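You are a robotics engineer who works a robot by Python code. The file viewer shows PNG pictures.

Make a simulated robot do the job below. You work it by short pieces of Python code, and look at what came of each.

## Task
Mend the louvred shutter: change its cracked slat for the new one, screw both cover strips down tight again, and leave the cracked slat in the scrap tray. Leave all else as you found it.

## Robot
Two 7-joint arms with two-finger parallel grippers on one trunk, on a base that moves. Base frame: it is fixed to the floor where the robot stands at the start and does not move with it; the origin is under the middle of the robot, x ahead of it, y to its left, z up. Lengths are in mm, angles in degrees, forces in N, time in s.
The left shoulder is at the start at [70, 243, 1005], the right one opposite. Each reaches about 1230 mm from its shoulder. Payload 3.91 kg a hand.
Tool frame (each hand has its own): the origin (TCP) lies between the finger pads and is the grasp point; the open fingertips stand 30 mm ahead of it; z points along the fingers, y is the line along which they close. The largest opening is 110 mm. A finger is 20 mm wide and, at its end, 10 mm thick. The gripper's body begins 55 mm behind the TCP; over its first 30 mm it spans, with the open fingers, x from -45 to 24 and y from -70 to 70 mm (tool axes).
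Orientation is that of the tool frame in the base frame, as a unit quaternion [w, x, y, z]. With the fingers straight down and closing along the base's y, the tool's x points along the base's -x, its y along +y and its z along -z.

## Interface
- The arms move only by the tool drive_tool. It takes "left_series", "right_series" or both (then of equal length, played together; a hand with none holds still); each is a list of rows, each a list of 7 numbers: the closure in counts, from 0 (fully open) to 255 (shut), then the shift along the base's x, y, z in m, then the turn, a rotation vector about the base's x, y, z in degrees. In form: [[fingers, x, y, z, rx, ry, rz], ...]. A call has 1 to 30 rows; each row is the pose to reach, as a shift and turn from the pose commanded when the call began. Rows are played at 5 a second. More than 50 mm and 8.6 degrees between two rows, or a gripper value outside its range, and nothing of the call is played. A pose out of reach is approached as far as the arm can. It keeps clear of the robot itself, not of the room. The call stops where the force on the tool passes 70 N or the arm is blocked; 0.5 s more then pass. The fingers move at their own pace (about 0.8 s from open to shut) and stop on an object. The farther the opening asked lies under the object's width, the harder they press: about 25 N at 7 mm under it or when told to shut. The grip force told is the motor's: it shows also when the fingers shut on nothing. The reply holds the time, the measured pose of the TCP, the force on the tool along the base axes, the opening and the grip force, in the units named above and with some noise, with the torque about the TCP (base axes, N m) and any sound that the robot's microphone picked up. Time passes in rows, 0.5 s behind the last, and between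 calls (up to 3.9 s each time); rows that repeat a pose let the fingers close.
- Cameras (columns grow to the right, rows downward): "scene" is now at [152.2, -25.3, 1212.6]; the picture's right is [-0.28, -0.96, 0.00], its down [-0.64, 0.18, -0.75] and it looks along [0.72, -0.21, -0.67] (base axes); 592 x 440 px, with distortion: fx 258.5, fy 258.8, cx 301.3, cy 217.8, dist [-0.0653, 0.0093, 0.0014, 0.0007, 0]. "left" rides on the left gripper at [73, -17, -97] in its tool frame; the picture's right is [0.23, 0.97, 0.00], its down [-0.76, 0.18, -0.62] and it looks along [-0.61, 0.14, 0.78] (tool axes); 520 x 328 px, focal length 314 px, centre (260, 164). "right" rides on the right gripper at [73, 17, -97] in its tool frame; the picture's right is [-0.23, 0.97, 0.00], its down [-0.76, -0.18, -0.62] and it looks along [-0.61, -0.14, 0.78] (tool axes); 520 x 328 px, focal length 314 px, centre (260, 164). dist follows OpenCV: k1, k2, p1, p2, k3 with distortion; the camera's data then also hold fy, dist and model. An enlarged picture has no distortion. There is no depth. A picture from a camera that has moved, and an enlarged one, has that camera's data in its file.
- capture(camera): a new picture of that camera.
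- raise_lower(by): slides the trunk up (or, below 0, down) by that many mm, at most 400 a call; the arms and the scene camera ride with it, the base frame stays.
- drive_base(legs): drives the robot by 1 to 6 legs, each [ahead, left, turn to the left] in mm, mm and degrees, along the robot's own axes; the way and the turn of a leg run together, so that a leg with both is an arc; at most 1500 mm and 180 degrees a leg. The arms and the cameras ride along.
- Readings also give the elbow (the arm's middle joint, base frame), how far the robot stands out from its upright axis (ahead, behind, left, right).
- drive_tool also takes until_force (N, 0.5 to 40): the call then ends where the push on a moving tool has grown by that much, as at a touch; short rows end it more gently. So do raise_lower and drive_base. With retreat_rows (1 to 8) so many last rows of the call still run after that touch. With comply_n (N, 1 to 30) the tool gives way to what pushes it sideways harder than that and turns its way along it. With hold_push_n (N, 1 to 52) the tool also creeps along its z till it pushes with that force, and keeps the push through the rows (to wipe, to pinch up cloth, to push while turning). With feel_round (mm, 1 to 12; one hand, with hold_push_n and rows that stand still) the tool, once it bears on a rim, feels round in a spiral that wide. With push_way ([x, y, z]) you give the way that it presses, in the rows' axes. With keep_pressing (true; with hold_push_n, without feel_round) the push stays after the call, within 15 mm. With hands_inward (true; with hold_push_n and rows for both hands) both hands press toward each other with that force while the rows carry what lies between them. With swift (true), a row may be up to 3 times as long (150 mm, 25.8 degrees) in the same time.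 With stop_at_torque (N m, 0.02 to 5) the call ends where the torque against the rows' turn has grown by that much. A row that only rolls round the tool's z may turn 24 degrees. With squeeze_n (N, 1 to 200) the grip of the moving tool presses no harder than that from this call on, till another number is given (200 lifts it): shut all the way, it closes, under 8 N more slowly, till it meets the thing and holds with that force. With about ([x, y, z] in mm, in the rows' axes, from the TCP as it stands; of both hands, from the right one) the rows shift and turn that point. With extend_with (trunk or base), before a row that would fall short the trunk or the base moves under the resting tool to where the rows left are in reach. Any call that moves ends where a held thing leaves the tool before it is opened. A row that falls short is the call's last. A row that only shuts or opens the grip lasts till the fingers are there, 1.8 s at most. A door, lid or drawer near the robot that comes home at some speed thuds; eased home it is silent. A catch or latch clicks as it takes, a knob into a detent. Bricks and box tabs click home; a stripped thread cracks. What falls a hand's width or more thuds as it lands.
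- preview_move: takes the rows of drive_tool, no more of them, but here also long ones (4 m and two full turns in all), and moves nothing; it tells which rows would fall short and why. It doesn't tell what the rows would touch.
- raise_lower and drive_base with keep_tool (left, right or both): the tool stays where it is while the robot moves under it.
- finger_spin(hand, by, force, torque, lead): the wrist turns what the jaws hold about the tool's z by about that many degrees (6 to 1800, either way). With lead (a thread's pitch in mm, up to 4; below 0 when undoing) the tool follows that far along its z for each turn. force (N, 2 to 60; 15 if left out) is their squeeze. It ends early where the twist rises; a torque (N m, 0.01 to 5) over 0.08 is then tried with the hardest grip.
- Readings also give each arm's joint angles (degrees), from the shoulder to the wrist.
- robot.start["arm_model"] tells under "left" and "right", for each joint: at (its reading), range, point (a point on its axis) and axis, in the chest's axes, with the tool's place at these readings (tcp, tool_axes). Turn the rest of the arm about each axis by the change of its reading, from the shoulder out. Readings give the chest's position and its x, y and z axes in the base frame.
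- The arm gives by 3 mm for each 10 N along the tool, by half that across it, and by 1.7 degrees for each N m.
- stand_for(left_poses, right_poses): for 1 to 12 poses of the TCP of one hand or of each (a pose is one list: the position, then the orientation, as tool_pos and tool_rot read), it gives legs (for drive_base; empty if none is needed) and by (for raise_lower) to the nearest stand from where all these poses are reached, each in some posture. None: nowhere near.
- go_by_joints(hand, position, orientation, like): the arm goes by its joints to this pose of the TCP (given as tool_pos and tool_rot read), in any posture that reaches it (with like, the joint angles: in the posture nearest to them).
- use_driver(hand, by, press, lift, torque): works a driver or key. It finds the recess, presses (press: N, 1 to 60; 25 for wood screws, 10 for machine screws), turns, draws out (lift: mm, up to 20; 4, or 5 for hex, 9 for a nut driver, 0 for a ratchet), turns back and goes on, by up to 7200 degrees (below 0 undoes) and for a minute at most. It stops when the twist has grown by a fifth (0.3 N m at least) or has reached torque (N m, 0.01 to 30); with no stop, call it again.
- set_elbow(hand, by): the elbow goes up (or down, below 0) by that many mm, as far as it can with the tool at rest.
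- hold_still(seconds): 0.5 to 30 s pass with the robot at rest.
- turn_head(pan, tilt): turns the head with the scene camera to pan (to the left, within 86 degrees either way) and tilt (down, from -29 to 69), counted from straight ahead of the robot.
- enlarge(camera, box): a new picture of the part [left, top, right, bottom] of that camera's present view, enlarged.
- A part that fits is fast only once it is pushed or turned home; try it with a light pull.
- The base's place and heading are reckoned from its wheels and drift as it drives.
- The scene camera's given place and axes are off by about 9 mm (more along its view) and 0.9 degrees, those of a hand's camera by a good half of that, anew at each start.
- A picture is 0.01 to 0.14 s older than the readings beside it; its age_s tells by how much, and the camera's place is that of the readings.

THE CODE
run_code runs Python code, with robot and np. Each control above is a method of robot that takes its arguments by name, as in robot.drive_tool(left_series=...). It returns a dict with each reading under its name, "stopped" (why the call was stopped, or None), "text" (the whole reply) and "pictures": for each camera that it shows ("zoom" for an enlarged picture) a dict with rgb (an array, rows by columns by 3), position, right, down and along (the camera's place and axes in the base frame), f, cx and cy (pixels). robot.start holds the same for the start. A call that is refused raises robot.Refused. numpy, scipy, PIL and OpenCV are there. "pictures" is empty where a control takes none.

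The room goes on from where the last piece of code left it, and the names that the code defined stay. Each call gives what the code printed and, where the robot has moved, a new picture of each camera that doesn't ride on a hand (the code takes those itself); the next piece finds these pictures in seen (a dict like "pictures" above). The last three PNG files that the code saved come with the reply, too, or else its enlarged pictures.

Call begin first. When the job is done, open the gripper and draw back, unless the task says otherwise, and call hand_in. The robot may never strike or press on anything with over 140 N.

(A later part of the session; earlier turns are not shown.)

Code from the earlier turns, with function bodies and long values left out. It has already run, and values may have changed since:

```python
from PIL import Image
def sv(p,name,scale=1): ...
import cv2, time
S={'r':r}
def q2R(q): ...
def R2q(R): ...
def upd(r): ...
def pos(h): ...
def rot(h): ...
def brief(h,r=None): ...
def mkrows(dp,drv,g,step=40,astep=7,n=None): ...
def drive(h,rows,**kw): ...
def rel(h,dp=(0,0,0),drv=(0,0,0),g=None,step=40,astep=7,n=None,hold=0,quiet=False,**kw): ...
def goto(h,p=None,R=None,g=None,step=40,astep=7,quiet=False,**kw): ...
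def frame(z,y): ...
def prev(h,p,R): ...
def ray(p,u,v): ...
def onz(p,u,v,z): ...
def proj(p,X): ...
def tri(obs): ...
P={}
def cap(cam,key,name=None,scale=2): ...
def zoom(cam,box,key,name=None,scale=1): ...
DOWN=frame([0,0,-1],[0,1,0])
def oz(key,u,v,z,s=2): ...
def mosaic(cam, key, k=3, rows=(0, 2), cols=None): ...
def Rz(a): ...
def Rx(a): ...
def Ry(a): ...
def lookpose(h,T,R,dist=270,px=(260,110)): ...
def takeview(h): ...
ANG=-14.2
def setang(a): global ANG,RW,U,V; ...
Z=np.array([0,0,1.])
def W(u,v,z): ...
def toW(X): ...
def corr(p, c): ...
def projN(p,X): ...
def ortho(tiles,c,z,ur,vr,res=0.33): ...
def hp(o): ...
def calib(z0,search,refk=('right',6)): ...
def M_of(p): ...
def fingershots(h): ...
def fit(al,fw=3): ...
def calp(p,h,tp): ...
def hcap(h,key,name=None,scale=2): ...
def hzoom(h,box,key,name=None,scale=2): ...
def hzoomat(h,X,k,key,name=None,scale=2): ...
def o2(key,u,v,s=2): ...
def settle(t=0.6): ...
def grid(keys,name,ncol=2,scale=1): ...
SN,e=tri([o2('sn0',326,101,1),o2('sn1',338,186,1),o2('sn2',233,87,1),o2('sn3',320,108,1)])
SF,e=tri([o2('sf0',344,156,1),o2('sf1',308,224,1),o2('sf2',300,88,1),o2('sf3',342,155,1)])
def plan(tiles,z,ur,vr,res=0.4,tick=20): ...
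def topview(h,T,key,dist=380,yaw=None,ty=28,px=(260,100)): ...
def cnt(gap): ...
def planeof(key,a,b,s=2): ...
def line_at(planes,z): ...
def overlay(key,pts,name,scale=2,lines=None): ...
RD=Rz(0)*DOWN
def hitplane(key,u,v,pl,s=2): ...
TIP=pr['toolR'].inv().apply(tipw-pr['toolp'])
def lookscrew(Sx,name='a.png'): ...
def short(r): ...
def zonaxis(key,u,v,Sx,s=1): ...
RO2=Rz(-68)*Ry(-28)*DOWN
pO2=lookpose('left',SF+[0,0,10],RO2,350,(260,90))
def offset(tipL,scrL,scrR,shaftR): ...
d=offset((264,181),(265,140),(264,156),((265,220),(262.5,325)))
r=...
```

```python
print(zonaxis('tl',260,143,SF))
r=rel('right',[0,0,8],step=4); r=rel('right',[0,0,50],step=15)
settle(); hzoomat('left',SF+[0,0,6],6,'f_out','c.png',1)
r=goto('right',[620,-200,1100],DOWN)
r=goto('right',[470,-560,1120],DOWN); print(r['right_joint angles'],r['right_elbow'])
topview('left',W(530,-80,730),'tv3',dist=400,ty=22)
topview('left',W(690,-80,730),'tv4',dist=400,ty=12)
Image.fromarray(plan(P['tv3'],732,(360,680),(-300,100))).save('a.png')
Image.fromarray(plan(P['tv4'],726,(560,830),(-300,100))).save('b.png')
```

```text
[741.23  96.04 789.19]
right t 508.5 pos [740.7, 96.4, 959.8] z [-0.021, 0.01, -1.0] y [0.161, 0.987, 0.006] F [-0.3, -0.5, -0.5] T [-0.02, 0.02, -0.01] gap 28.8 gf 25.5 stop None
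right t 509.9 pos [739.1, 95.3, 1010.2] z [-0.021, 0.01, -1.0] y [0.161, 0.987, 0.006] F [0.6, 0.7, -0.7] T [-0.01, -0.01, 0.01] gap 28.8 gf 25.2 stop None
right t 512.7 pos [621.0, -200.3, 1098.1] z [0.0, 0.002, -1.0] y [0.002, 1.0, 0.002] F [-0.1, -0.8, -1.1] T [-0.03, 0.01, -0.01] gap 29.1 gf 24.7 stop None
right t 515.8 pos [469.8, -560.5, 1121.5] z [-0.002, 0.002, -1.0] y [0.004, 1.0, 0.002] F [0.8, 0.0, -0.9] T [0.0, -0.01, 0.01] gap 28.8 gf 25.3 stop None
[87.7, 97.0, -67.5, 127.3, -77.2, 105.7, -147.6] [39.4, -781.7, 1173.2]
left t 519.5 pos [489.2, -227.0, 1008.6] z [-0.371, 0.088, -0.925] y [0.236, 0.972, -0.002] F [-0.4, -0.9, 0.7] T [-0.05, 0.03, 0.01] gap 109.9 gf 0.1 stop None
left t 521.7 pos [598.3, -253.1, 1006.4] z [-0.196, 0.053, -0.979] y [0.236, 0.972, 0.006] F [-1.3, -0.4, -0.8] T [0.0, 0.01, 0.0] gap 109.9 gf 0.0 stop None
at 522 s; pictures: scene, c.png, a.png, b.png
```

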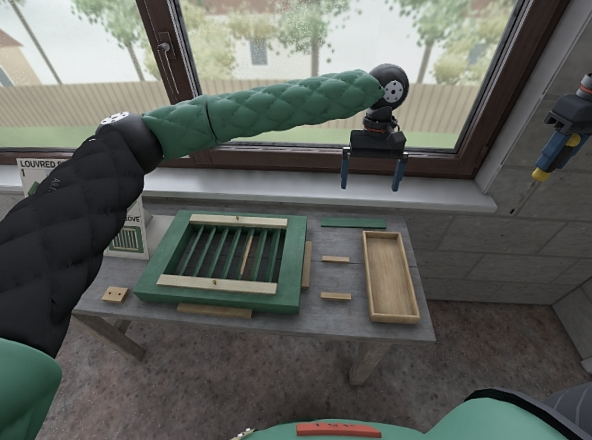

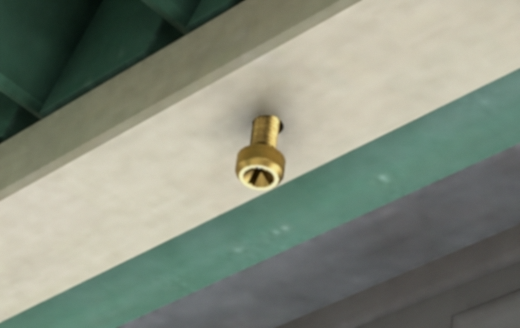

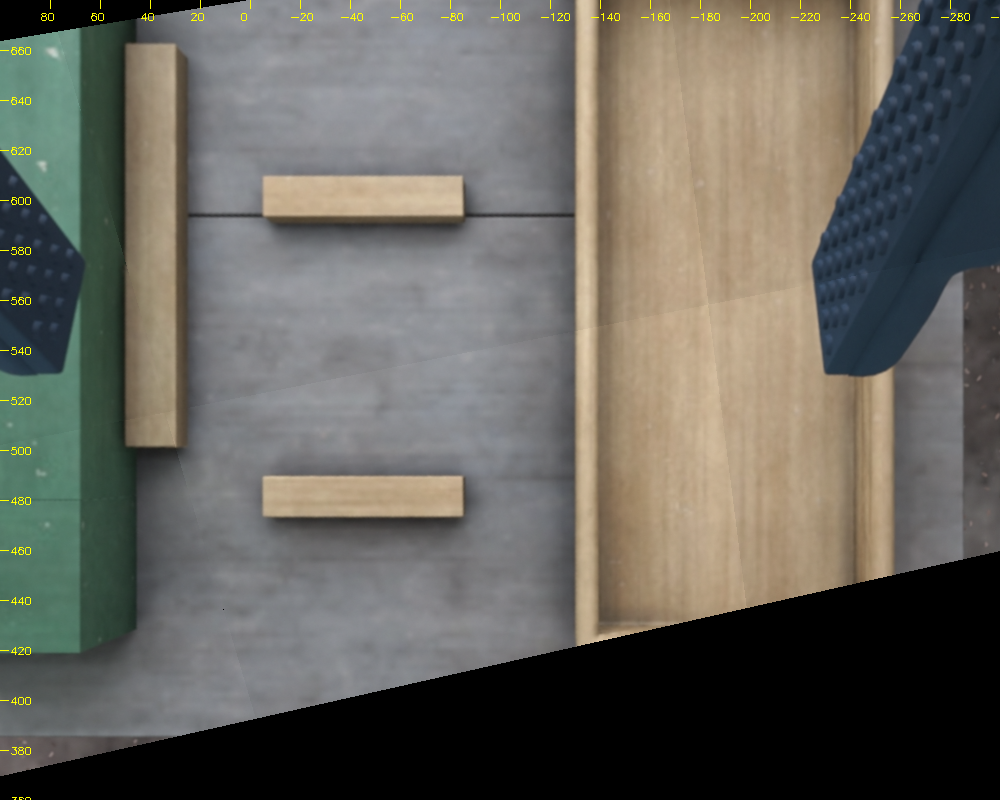

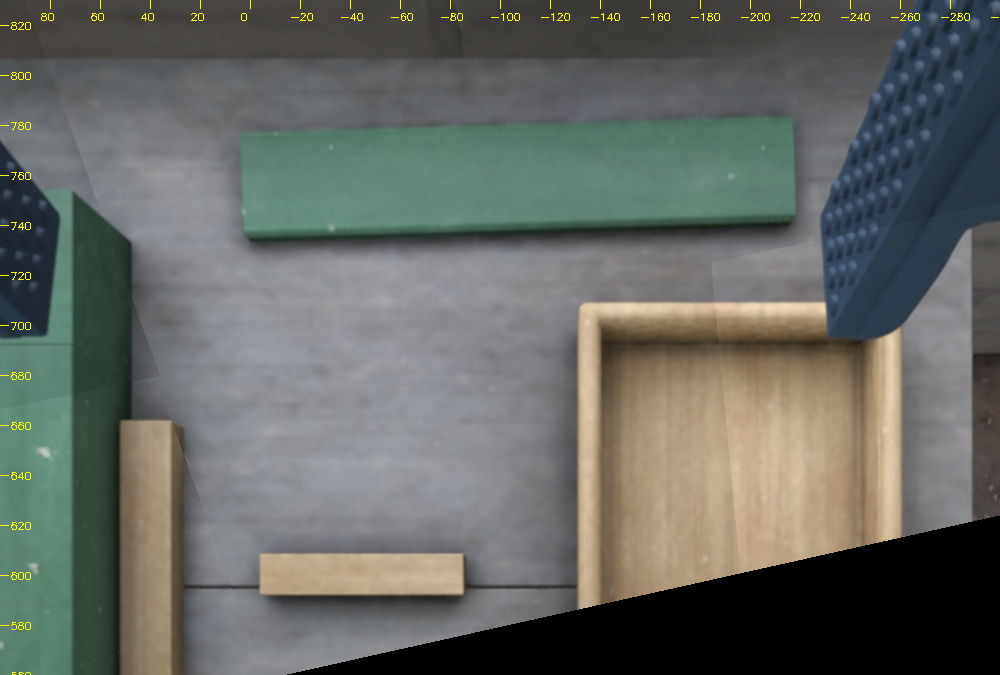

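```python
SN=np.array([516.3,150.9,781.8]); SF=np.array([741.4,96.2,781.8])
RS=Rz(ANG-90)*DOWN
def true(h):
    return hcap(h,'_')['toolp']
def fine(h,p,R,tol=0.6,n=3,**kw):
    for i in range(n):
        settle(0.5); pp=hcap(h,'_'); e=np.array(p)-pp['toolp']; er=(R*pp['toolR'].inv()).as_rotvec(degrees=True)
        if np.linalg.norm(e)<tol and np.linalg.norm(er)<0.25: break
        r=rel(h,e,er,n=max(1,int(np.ceil(np.linalg.norm(e)/8))),quiet=True,**kw)
        if r['stopped']: print('STOP',r['stopped']); break
    settle(0.5); pp=hcap(h,'_'); e=np.array(p)-pp['toolp']; er=(R*pp['toolR'].inv()).as_rotvec(degrees=True)
    print('fine err',toW(e),er,'F',S['r'][h+'_wrist_force'])
    return e
r=goto('left',[SN[0],SN[1],920],RS,g=cnt(44)); print(r['left_joint angles'])
r=goto('left',[SN[0],SN[1],820],RS,step=20)
fine('left',[SN[0],SN[1],815],RS)
p=hcap('left','t')
overlay('t',[SN+[0,0,8]],'a.png',lines=[(SN+U*s*16+V*-150-Z*4,SN+U*s*16+V*150-Z*4) for s in (-1,1)])
```

```text
left t 525.5 pos [516.5, 150.8, 918.9] z [-0.006, 0.001, -1.0] y [0.969, -0.246, -0.006] F [0.8, 0.3, 0.2] T [-0.01, -0.01, -0.01] gap 44.5 gf 0.1 stop None
[80.1, 52.1, -85.3, 137.0, 83.5, -92.2, -19.6]
left t 527.0 pos [516.8, 150.9, 820.1] z [0.002, 0.001, -1.0] y [0.972, -0.236, 0.001] F [-0.5, -0.8, 0.3] T [-0.02, 0.01, 0.0] gap 44.5 gf 0.0 stop None
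fine err [-0.1  -0.41  0.35] [ 0.01  0.18 -0.1 ] F [0.2, 0.1, 0.4]
at 529 s; pictures: scene, a.png
```

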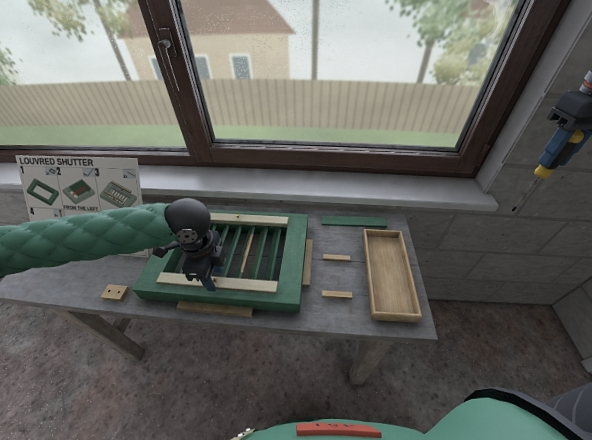

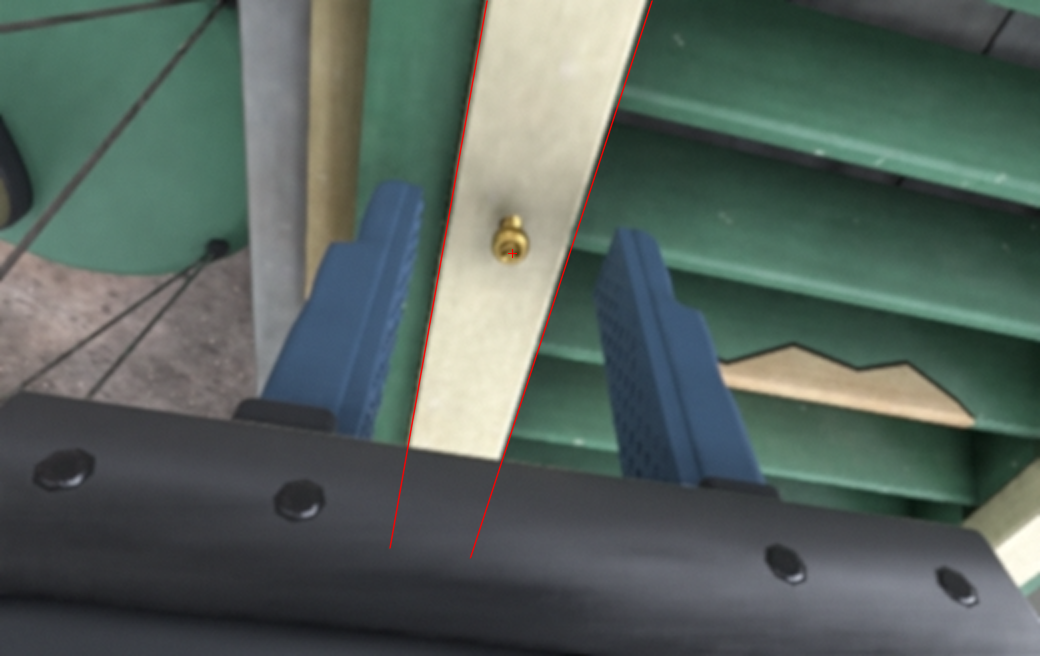

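```python
r=rel('left',-U*0.4-Z*8,n=4,until_force=4)
r=rel('left',-Z*10,n=10,until_force=4); print(true('left'))
r=rel('left',Z*0.8,n=1,hold=1)
r=rel('left',g=255,n=1,hold=4)
settle(); GN=hcap('left','gn'); print(GN['toolp'],toW(GN['toolp'])); brief('left')
r=rel('left',Z*5,n=5,until_force=10); hcap('left','t1')
r=rel('left',Z*12,n=12,until_force=8); hcap('left','t2')
zoom('scene',[150,220,300,320],'t3','b.png',1.5)
grid(['gn','t1','t2'],'a.png')
```

```text
left t 530.2 pos [516.3, 152.5, 805.7] z [0.002, 0.001, -1.0] y [0.972, -0.236, 0.001] F [0.3, -0.5, 0.5] T [-0.02, 0.02, -0.01] gap 44.5 gf 0.1 stop None
left t 532.6 pos [515.8, 151.7, 800.1] z [0.002, 0.001, -1.0] y [0.972, -0.236, 0.001] F [0.4, 0.5, 0.5] T [0.02, -0.01, -0.05] gap 44.5 gf 0.0 stop stopped in row 10 (left hand): the force on the tool changed by as much as was asked; the commanded pose now lies on the row's line, as far along as the tool got
[515.55 151.24 800.76]
left t 533.4 pos [516.6, 151.0, 800.7] z [0.002, 0.001, -1.0] y [0.972, -0.236, 0.001] F [0.6, -0.2, -0.8] T [-0.03, -0.02, 0.0] gap 44.5 gf 0.0 stop None
left t 535.0 pos [516.6, 151.1, 800.6] z [0.0, 0.003, -1.0] y [0.972, -0.236, -0.0] F [-0.4, 0.5, 0.2] T [-0.05, -0.03, 0.01] gap 30.7 gf 24.2 stop None
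[515.65 150.49 800.97] [465.1  268.74 800.97]
left t 535.6 pos [516.6, 151.0, 800.6] z [0.0, 0.003, -1.0] y [0.972, -0.236, -0.0] F [0.0, 0.3, -0.1] T [0.1, 0.0, 0.04] gap 30.7 gf 25.6 stop None
left t 536.9 pos [516.7, 151.4, 805.0] z [0.0, 0.003, -1.0] y [0.972, -0.236, -0.0] F [0.1, -0.5, -0.9] T [-0.01, 0.02, 0.01] gap 30.7 gf 24.9 stop None
left t 539.7 pos [515.7, 152.4, 817.5] z [0.0, 0.003, -1.0] y [0.972, -0.236, -0.0] F [0.0, -0.2, -1.4] T [-0.03, 0.03, 0.02] gap 30.7 gf 24.8 stop None
at 540 s; pictures: scene, b.png, a.png
```

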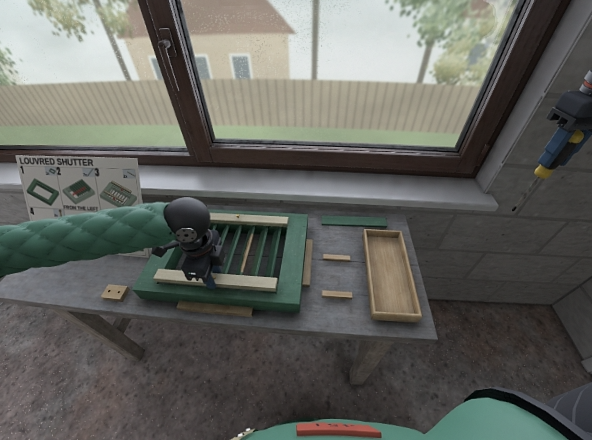

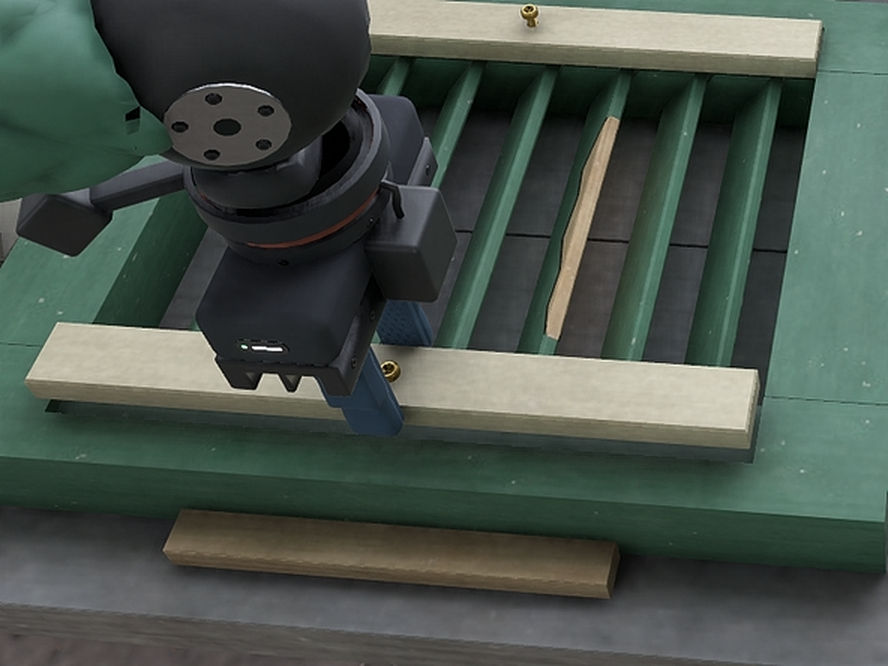

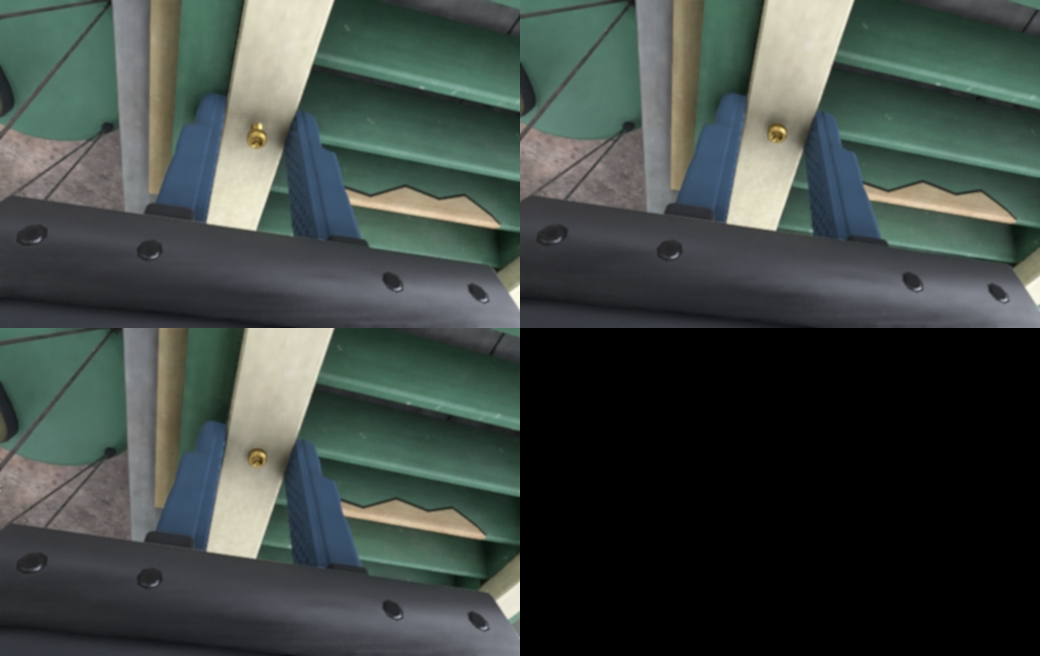

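```python
RB=Rz(ANG)*DOWN
r=rel('left',Z*60,step=15)
r=goto('left',W(542,100,880),Rz(ANG-45)*DOWN,step=20,astep=5)
r=goto('left',W(542,-69,860),RB,step=20,astep=5)
r=goto('left',W(542,-69,790),RB,step=15,until_force=6)
fine('left',W(542,-69,782),RB)
zoom('scene',[270,190,440,330],'t3','b.png',1.5); hcap('left','t','a.png')
```

```text
left t 540.9 pos [516.6, 151.1, 877.3] z [-0.001, 0.002, -1.0] y [0.972, -0.236, -0.002] F [0.3, -0.6, -0.8] T [-0.01, -0.01, -0.02] gap 30.7 gf 24.5 stop None
left t 543.4 pos [550.2, -31.5, 880.1] z [0.001, -0.003, -1.0] y [0.854, 0.52, -0.001] F [0.1, -0.4, -1.5] T [0.0, 0.0, 0.0] gap 30.7 gf 25.1 stop None
left t 545.7 pos [509.9, -195.5, 859.8] z [0.002, -0.0, -1.0] y [0.236, 0.972, 0.0] F [0.3, 0.5, -1.7] T [-0.01, -0.03, -0.01] gap 30.7 gf 25.0 stop None
left t 548.9 pos [510.3, -196.1, 790.5] z [0.0, 0.0, -1.0] y [0.238, 0.971, 0.0] F [-0.2, -0.4, -0.9] T [0.01, 0.01, 0.03] gap 30.7 gf 25.2 stop None
fine err [ 0.06 -0.33  0.34] [-0.09 -0.52  0.02] F [-0.1, 0.8, -1.1]
at 553 s; pictures: scene, b.png, a.png
```

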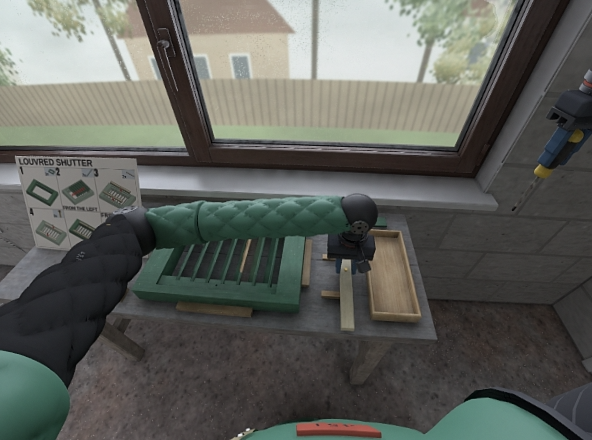

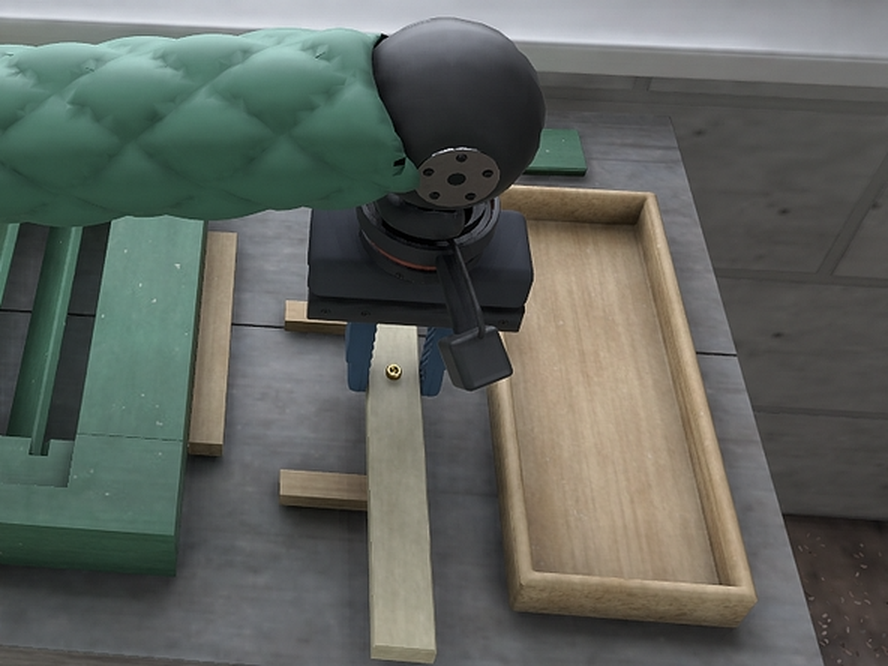

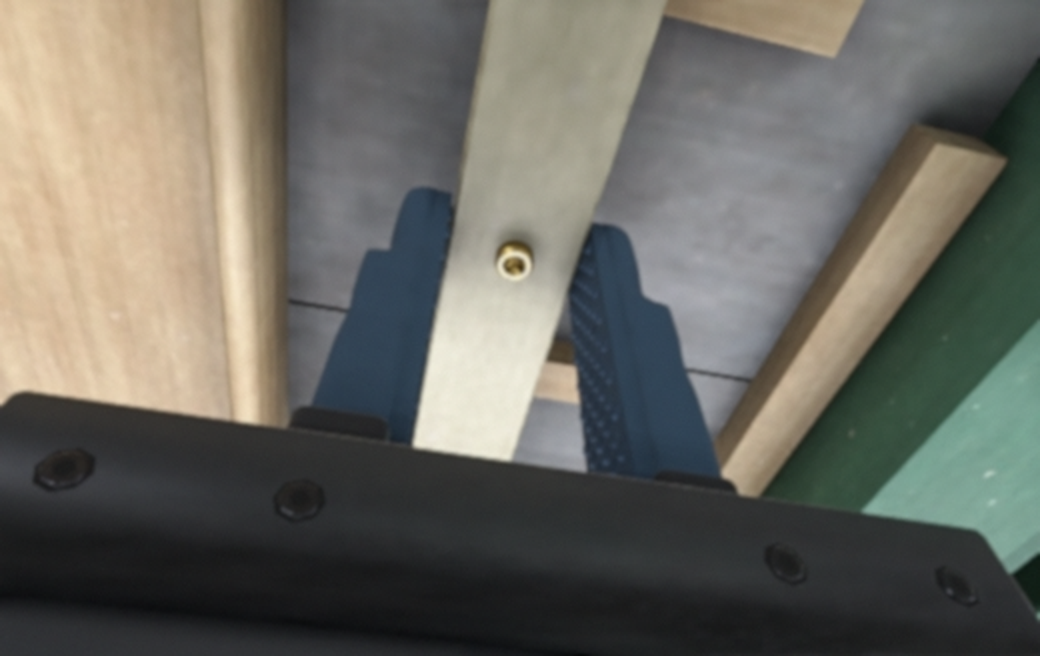

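```python
r=rel('left',-Z*24,n=16,until_force=3); PN=hcap('left','pn'); print(toW(PN['toolp']))
assert r['stopped']
r=rel('left',g=cnt(40),n=1,hold=3)
r=rel('left',Z*60,step=15); hcap('left','t1')
r=goto('left',[SF[0]-40,SF[1]-60,900],RS,g=cnt(44)); print(r['left_joint angles'])
r=goto('left',[SF[0],SF[1],850],RS,step=20)
r=goto('left',[SF[0],SF[1],820],RS,step=10,until_force=5)
fine('left',[SF[0],SF[1],815],RS)
p=hcap('left','t')
overlay('t',[SF+[0,0,8]],'a.png',lines=[(SF+U*s*16+V*-150-Z*4,SF+U*s*16+V*150-Z*4) for s in (-1,1)])
zoom('scene',[270,190,440,330],'t3','b.png',1.5)
```

```text
left t 555.1 pos [509.6, -194.4, 771.5] z [-0.006, 0.003, -1.0] y [0.238, 0.971, 0.001] F [0.1, -0.4, -0.2] T [-0.01, 0.02, 0.01] gap 30.7 gf 24.7 stop stopped in row 10 (left hand): the force on the tool changed by as much as was asked; the commanded pose now lies on the row's line, as far along as the tool got
[541.34 -67.89 771.84]
left t 556.3 pos [509.3, -195.8, 770.8] z [0.0, 0.002, -1.0] y [0.236, 0.972, 0.002] F [0.1, -0.3, -0.5] T [-0.02, -0.02, 0.01] gap 39.9 gf 0.1 stop None
left t 557.5 pos [509.2, -195.1, 829.9] z [0.002, 0.002, -1.0] y [0.236, 0.972, 0.002] F [-0.9, -0.3, -0.5] T [-0.05, 0.01, 0.01] gap 39.9 gf 0.0 stop None
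left t 560.5 pos [701.1, 34.4, 901.8] z [-0.006, 0.008, -1.0] y [0.97, -0.241, -0.008] F [0.0, -0.1, -0.1] T [0.0, 0.01, 0.0] gap 43.7 gf 0.0 stop None
[80.4, 33.6, -85.0, 109.7, 82.3, -92.6, -28.3]
left t 562.0 pos [742.0, 97.1, 848.7] z [0.01, 0.0, -1.0] y [0.973, -0.23, 0.01] F [0.0, 0.5, -0.2] T [0.01, -0.03, 0.01] gap 43.7 gf 0.0 stop None
left t 563.5 pos [742.8, 96.1, 820.2] z [-0.002, 0.003, -1.0] y [0.971, -0.239, -0.003] F [0.4, -0.8, -0.7] T [-0.04, 0.01, -0.01] gap 43.7 gf 0.1 stop None
fine err [0.44 1.11 0.35] [-0.24 -0.21  0.08] F [-0.3, -0.6, -0.8]
at 567 s; pictures: scene, a.png, b.png
```

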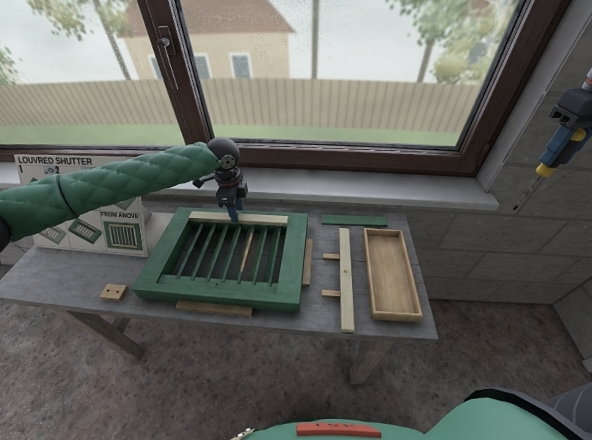

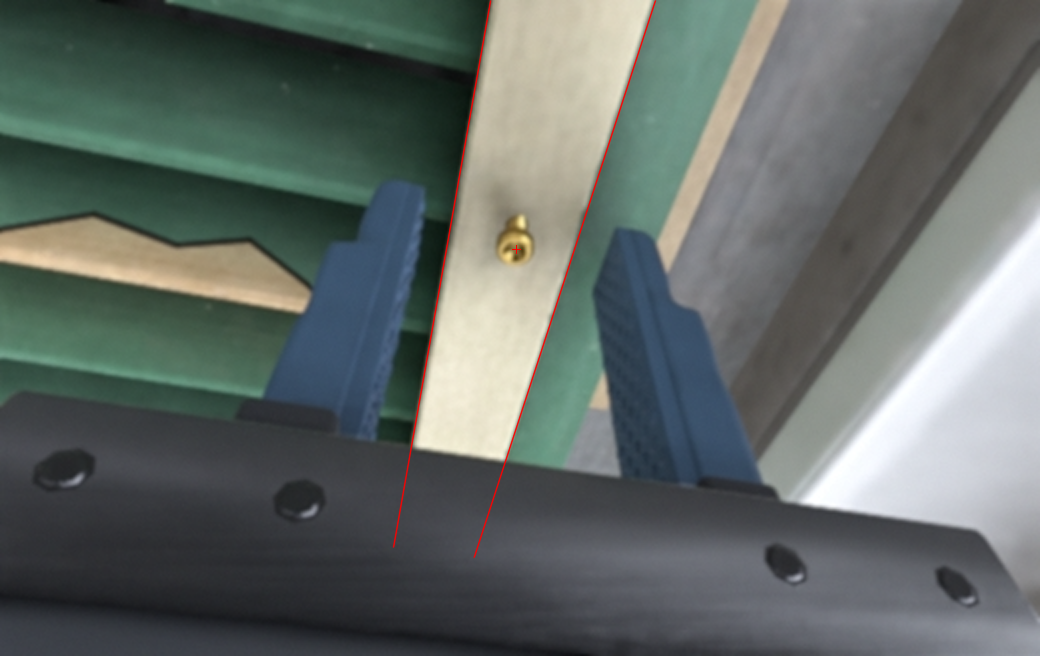

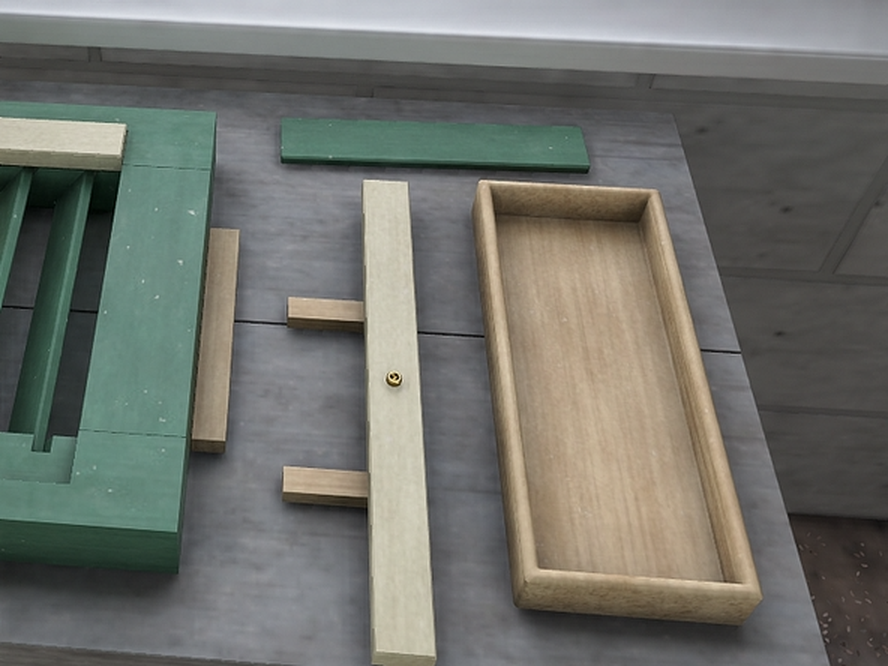

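```python
r=rel('left',V*0.8-Z*8,n=4,until_force=4)
r=rel('left',-Z*10,n=10,until_force=4); print(true('left'))
r=rel('left',Z*0.8,n=1,hold=1)
r=rel('left',g=255,n=1,hold=4)
settle(); GF=hcap('left','gf'); print(GF['toolp'],toW(GF['toolp'])); brief('left')
r=rel('left',Z*5,n=5,until_force=10); hcap('left','t1')
if not r['stopped']:
    r=rel('left',Z*12,n=12,until_force=8); hcap('left','t2')
zoom('scene',[160,170,310,270],'t3','b.png',1.5)
grid(['gf','t1','t2'],'a.png')
```

```text
left t 568.3 pos [740.9, 95.9, 806.5] z [-0.004, 0.005, -1.0] y [0.971, -0.239, -0.005] F [-1.1, 0.5, -0.3] T [0.0, -0.02, 0.01] gap 43.7 gf 0.1 stop None
left t 570.7 pos [740.9, 97.1, 800.3] z [-0.002, 0.003, -1.0] y [0.971, -0.239, -0.003] F [-0.5, -0.8, 1.3] T [-0.03, 0.0, -0.02] gap 43.7 gf 0.1 stop stopped in row 9 (left hand): the force on the tool changed by as much as was asked; the commanded pose now lies on the row's line, as far along as the tool got
[740.98  96.71 801.37]
left t 571.2 pos [740.9, 96.7, 800.8] z [-0.004, 0.005, -1.0] y [0.971, -0.239, -0.005] F [0.5, -0.5, 0.1] T [0.06, -0.04, 0.02] gap 43.7 gf 0.0 stop None
left t 572.8 pos [740.8, 97.0, 800.7] z [0.003, -0.0, -1.0] y [0.971, -0.239, 0.003] F [-0.3, 0.8, 0.0] T [0.08, 0.0, 0.01] gap 30.8 gf 25.4 stop None
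[740.22  96.54 801.37] [696.06 269.71 801.37]
left t 573.4 pos [740.8, 97.0, 800.7] z [0.003, -0.0, -1.0] y [0.971, -0.239, 0.003] F [0.1, 0.6, 0.1] T [0.08, -0.04, -0.01] gap 30.8 gf 25.2 stop None
left t 574.9 pos [739.8, 97.0, 805.0] z [0.003, -0.0, -1.0] y [0.971, -0.239, 0.003] F [-0.4, 1.1, -0.9] T [0.01, 0.03, 0.02] gap 30.8 gf 24.3 stop None
left t 577.5 pos [739.3, 98.3, 817.5] z [0.001, -0.002, -1.0] y [0.971, -0.239, 0.002] F [0.7, -0.4, -0.9] T [-0.01, -0.02, -0.03] gap 30.8 gf 25.3 stop None
at 578 s; pictures: scene, b.png, a.png
```

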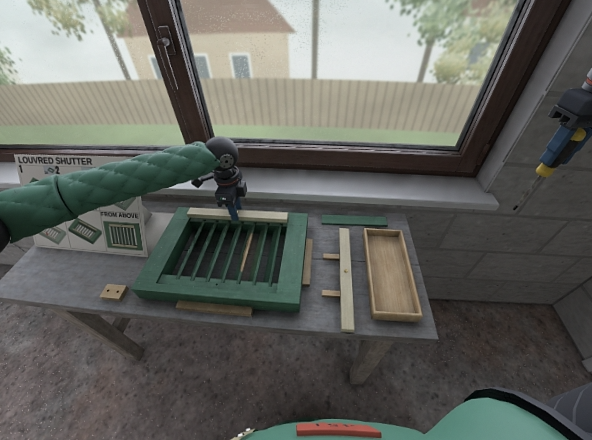

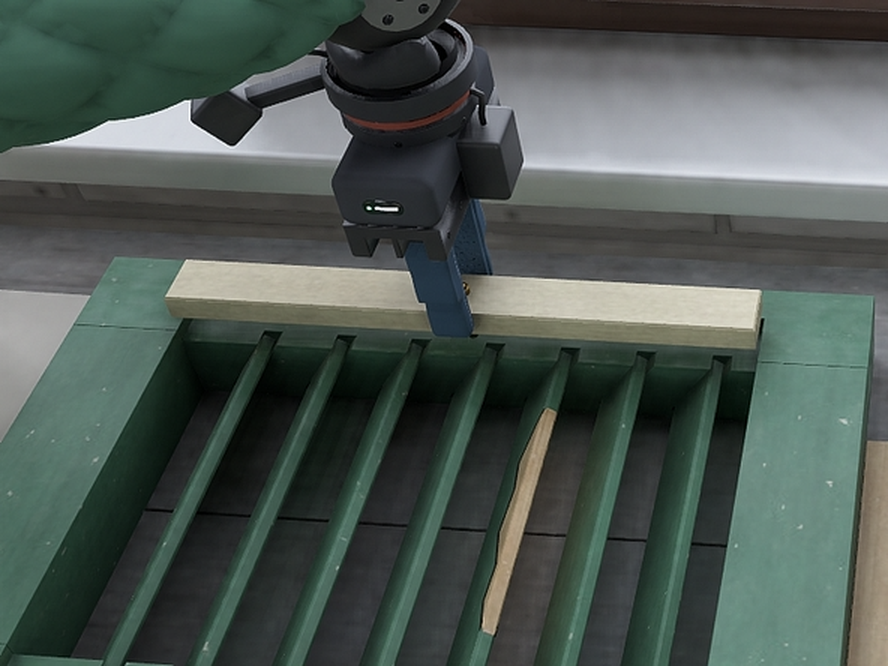

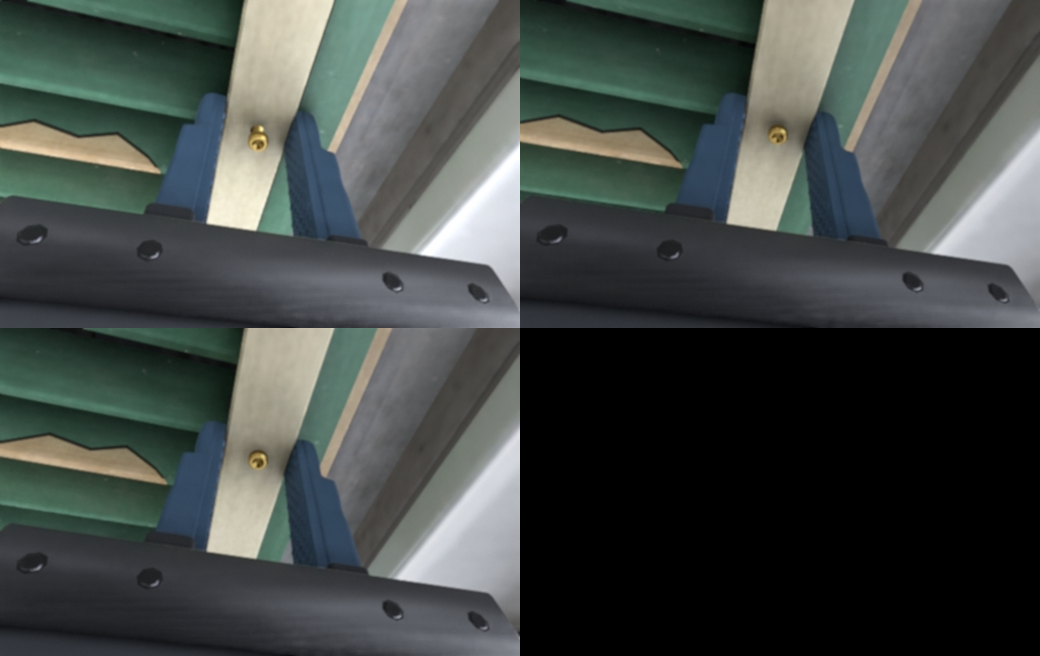

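```python
r=rel('left',Z*60,step=15)
r=goto('left',W(560,200,880),RS,step=25)
r=goto('left',W(542,100,880),Rz(ANG-45)*DOWN,step=20,astep=5)
r=goto('left',W(542,-18,860),RB,step=20,astep=5)
r=goto('left',W(542,-18,800),RB,step=15,until_force=6)
fine('left',W(542,-18,792),RB)
hcap('left','t','a.png')
r=rel('left',-Z*14,n=7,until_force=3)
if not r['stopped']: r=rel('left',-Z*12,n=12,until_force=3)
PF=hcap('left','pf'); print(toW(PF['toolp']))
zoom('scene',[270,190,440,330],'t3','b.png',1.5); 
```

```text
left t 578.7 pos [741.2, 96.8, 878.0] z [0.002, -0.003, -1.0] y [0.971, -0.239, 0.003] F [-0.2, 0.8, -0.3] T [0.04, -0.03, 0.02] gap 30.8 gf 24.7 stop None
left t 580.6 pos [590.9, 62.3, 878.7] z [-0.003, 0.0, -1.0] y [0.972, -0.234, -0.003] F [0.2, -0.4, -0.6] T [0.0, -0.03, 0.0] gap 30.8 gf 24.8 stop None
left t 582.9 pos [550.1, -32.2, 881.6] z [0.001, 0.002, -1.0] y [0.857, 0.515, 0.002] F [-0.4, 0.2, -1.4] T [-0.04, 0.0, 0.01] gap 30.8 gf 24.7 stop None
left t 585.3 pos [522.1, -147.1, 859.3] z [-0.002, -0.002, -1.0] y [0.236, 0.972, -0.002] F [-0.2, -0.3, -0.6] T [0.02, 0.0, -0.01] gap 30.8 gf 25.5 stop None
left t 588.2 pos [523.1, -146.7, 800.7] z [0.006, 0.003, -1.0] y [0.238, 0.971, 0.005] F [-0.5, 0.5, -0.6] T [0.02, 0.0, -0.02] gap 30.8 gf 24.8 stop None
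fine err [-0.04  1.88 -0.37] [-0.14 -0.05  0.14] F [-0.3, 0.1, -0.3]
left t 593.6 pos [523.4, -146.0, 779.0] z [0.002, -0.0, -1.0] y [0.234, 0.972, 0.0] F [0.0, 0.1, -1.3] T [0.01, 0.0, 0.04] gap 30.8 gf 24.6 stop None
left t 596.3 pos [521.7, -147.0, 770.9] z [0.002, -0.0, -1.0] y [0.234, 0.972, 0.0] F [-0.2, -0.3, -1.6] T [0.0, -0.01, 0.0] gap 30.8 gf 24.8 stop stopped in row 11 (left hand): the force on the tool changed by as much as was asked; the commanded pose now lies on the row's line, as far along as the tool got
[541.17 -18.91 771.17]
at 596 s; pictures: scene, a.png, b.png
```

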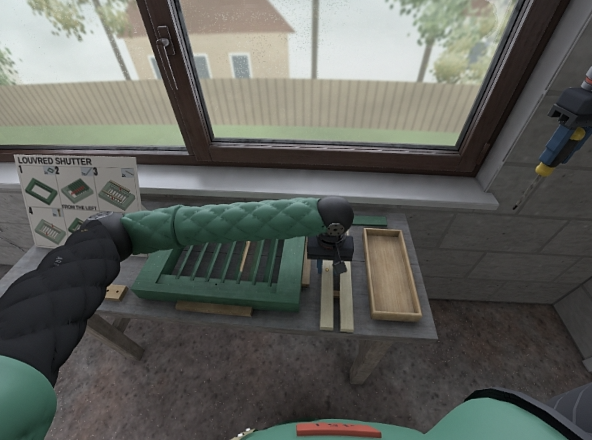

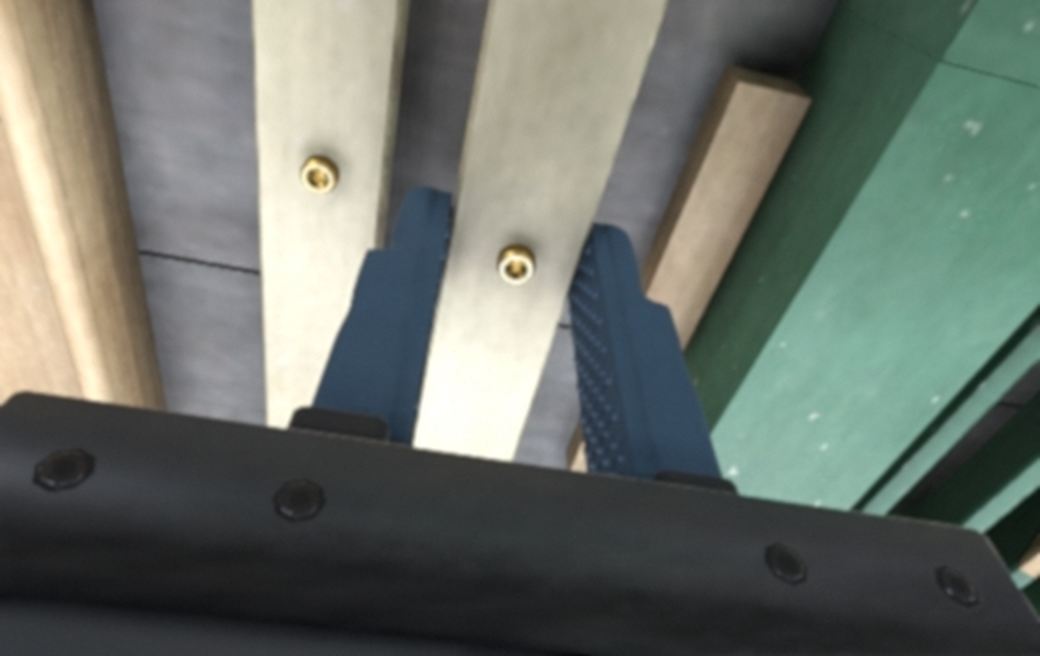

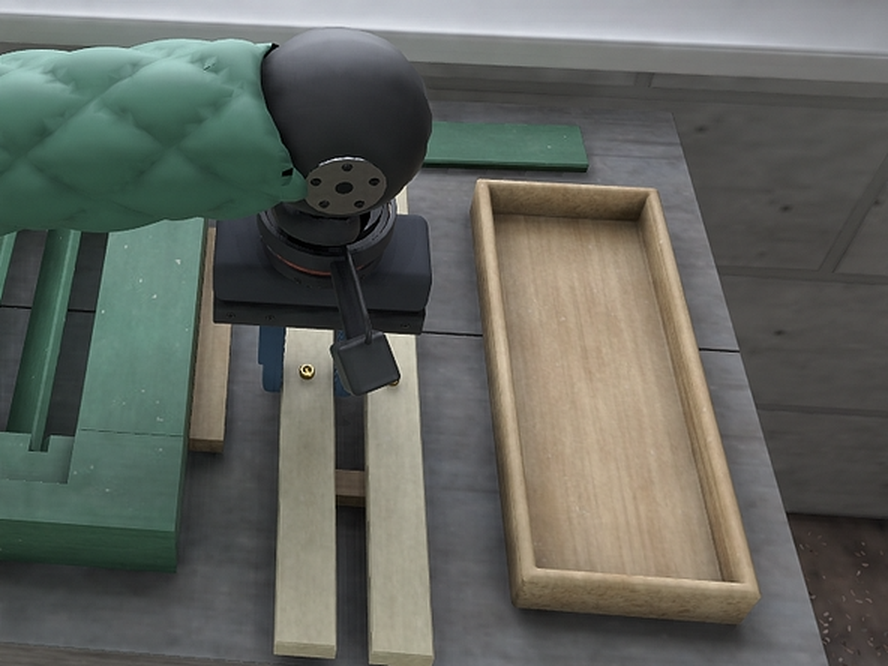

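```python
r=rel('left',g=cnt(37),n=1,hold=3)
r=rel('left',Z*20,step=7); r=rel('left',Z*100,step=30,g=0)
topview('left',W(480,230,761),'g1',dist=300,ty=28,px=(260,90))
topview('left',W(680,230,761),'g2',dist=300,ty=28,px=(260,90))
topview('left',W(680,230,745),'g3',dist=320,ty=-20,px=(260,90))
A=plan(P['g1'],761,(435,505),(100,340),res=0.2,tick=10); B=plan(P['g2'],761,(655,725),(100,340),res=0.2,tick=10)
Image.fromarray(np.vstack([B,A])).save('a.png')
hzoomat('left',W(681,230,745),3,'g3z','b.png')
```

```text
left t 597.4 pos [521.8, -147.4, 770.4] z [0.0, 0.002, -1.0] y [0.234, 0.972, 0.002] F [0.7, -0.7, -0.2] T [0.02, -0.04, -0.01] gap 36.9 gf 0.1 stop None
left t 598.5 pos [522.9, -147.6, 789.0] z [0.0, 0.002, -1.0] y [0.234, 0.972, 0.002] F [-0.4, -0.1, 0.0] T [-0.02, 0.0, -0.01] gap 36.9 gf 0.1 stop None
left t 599.8 pos [522.8, -146.6, 890.3] z [0.0, 0.002, -1.0] y [0.234, 0.972, 0.002] F [-0.1, 0.0, 0.4] T [0.01, -0.01, 0.01] gap 109.7 gf 0.1 stop None
left t 601.7 pos [552.4, 88.3, 940.2] z [-0.455, 0.106, -0.884] y [0.236, 0.972, -0.005] F [-0.5, -0.5, 0.1] T [-0.02, -0.05, 0.01] gap 109.7 gf 0.1 stop None
left t 604.2 pos [747.9, 41.4, 938.7] z [-0.459, 0.113, -0.881] y [0.234, 0.972, 0.003] F [0.9, -0.8, 0.0] T [0.01, -0.05, 0.02] gap 109.7 gf 0.1 stop None
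left t 606.6 pos [592.5, 76.1, 907.2] z [0.333, -0.082, -0.939] y [0.24, 0.971, 0.0] F [0.4, 0.1, -0.6] T [0.0, 0.01, 0.0] gap 109.7 gf 0.1 stop None
at 607 s; pictures: scene, a.png, b.png
```

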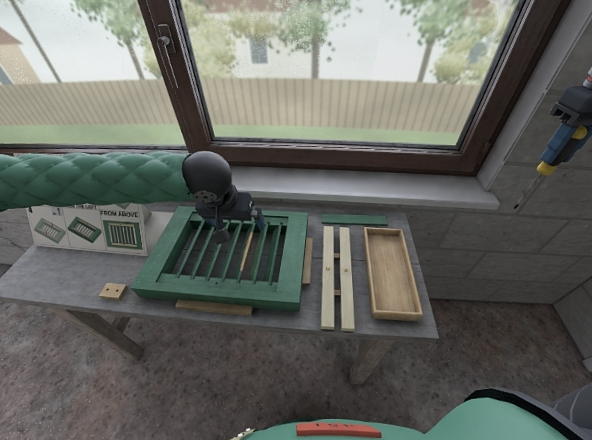

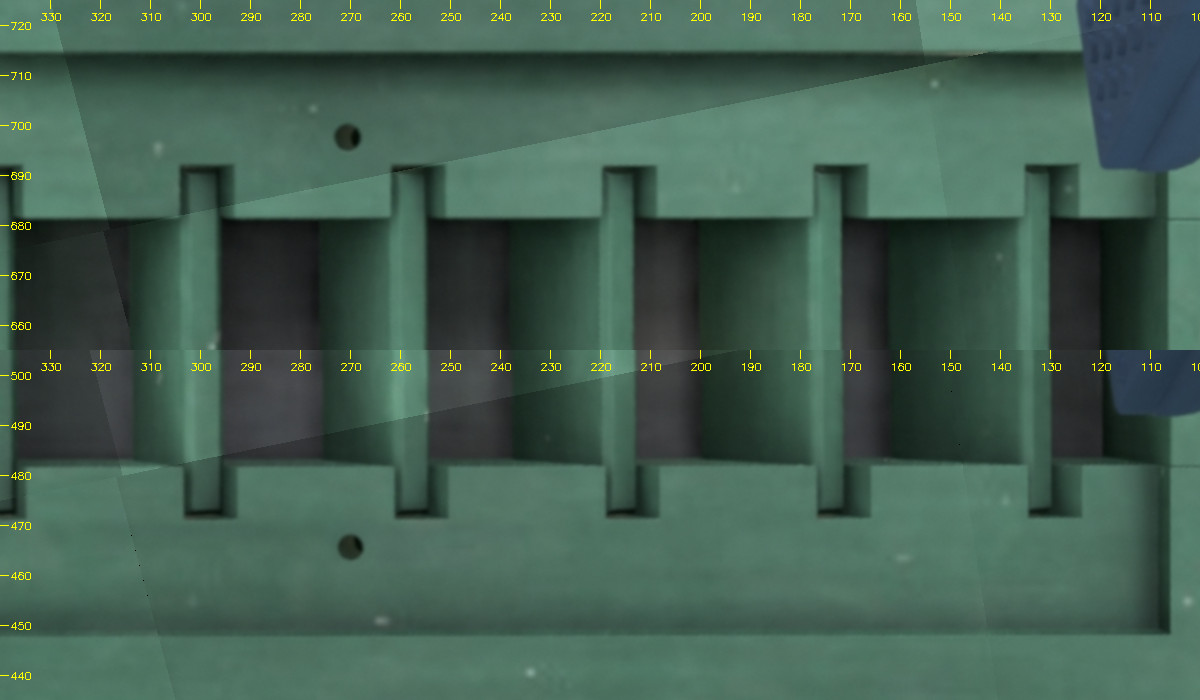

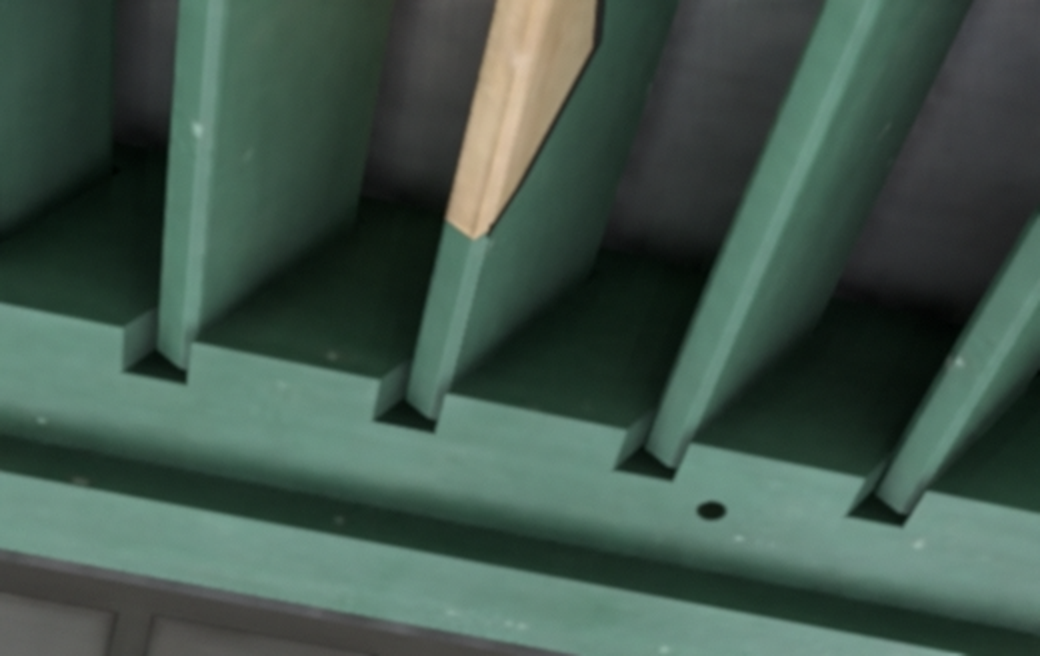

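```python
def orthoP(tiles,O,A,B,ar,br,res=0.15,tick=10):
    # image: columns along A (from ar[0] to ar[1]), rows along B (from br[0] to br[1])
    a=np.linspace(ar[0],ar[1],int(abs(ar[1]-ar[0])/res),endpoint=False); b=np.linspace(br[0],br[1],int(abs(br[1]-br[0])/res),endpoint=False)
    X=np.array(O,float)+a[None,:,None]*A+b[:,None,None]*B
    out=np.zeros(X.shape,np.uint8)
    for t in tiles:
        x,y,dd=projN(t,X); h,w=t['rgb'].shape[:2]; m=(x>=0)&(x<=w)&(y>=0)&(y<=h)&(dd>0)
        im=cv2.remap(t['rgb'],(x-0.5).astype(np.float32),(y-0.5).astype(np.float32),cv2.INTER_CUBIC,borderMode=cv2.BORDER_REPLICATE); out[m]=im[m]
    for u in np.arange(np.ceil(min(br)/tick)*tick,max(br),tick):
        i=int(round(abs(u-br[0])/res)); cv2.line(out,(0,i),(8,i),(255,255,0),1); cv2.putText(out,'%d'%u,(10,i+4),0,0.35,(255,255,0),1)
    for v in np.arange(np.ceil(min(ar)/tick)*tick,max(ar),tick):
        j=int(round(abs(v-ar[0])/res)); cv2.line(out,(j,0),(j,8),(255,255,0),1); cv2.putText(out,'%d'%v,(j-10,20),0,0.35,(255,255,0),1)
    return out
def gam(o,g=0.6): return (255*(o/255.)**g).astype(np.uint8)
hole_f=tri([o2('g3z',711,511),(P['g2'][1],*proj(P['g2'][1],W(725-137*0.2,340-347.5*0.2,761)))]); print(toW(hole_f[0]),hole_f[1])
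zf=hole_f[0][2]
print([toW(oz('g3z',u,v,zf)) for u,v in [(378,379),(451,393),(374,419),(436,433)]])
A=orthoP([P['g3z']],U*681.3,V,Z,(310,160),(775,712))
Image.fromarray(gam(A,0.5)).save('a.png')
```

```text
[697.61 269.95 762.34] [0.24, 0.24]
[array([681.67, 207.77, 762.34]), array([681.44, 219.99, 762.34]), array([691.45, 208.52, 762.34]), array([691.81, 219.27, 762.34])]
at 607 s; pictures: a.png
```

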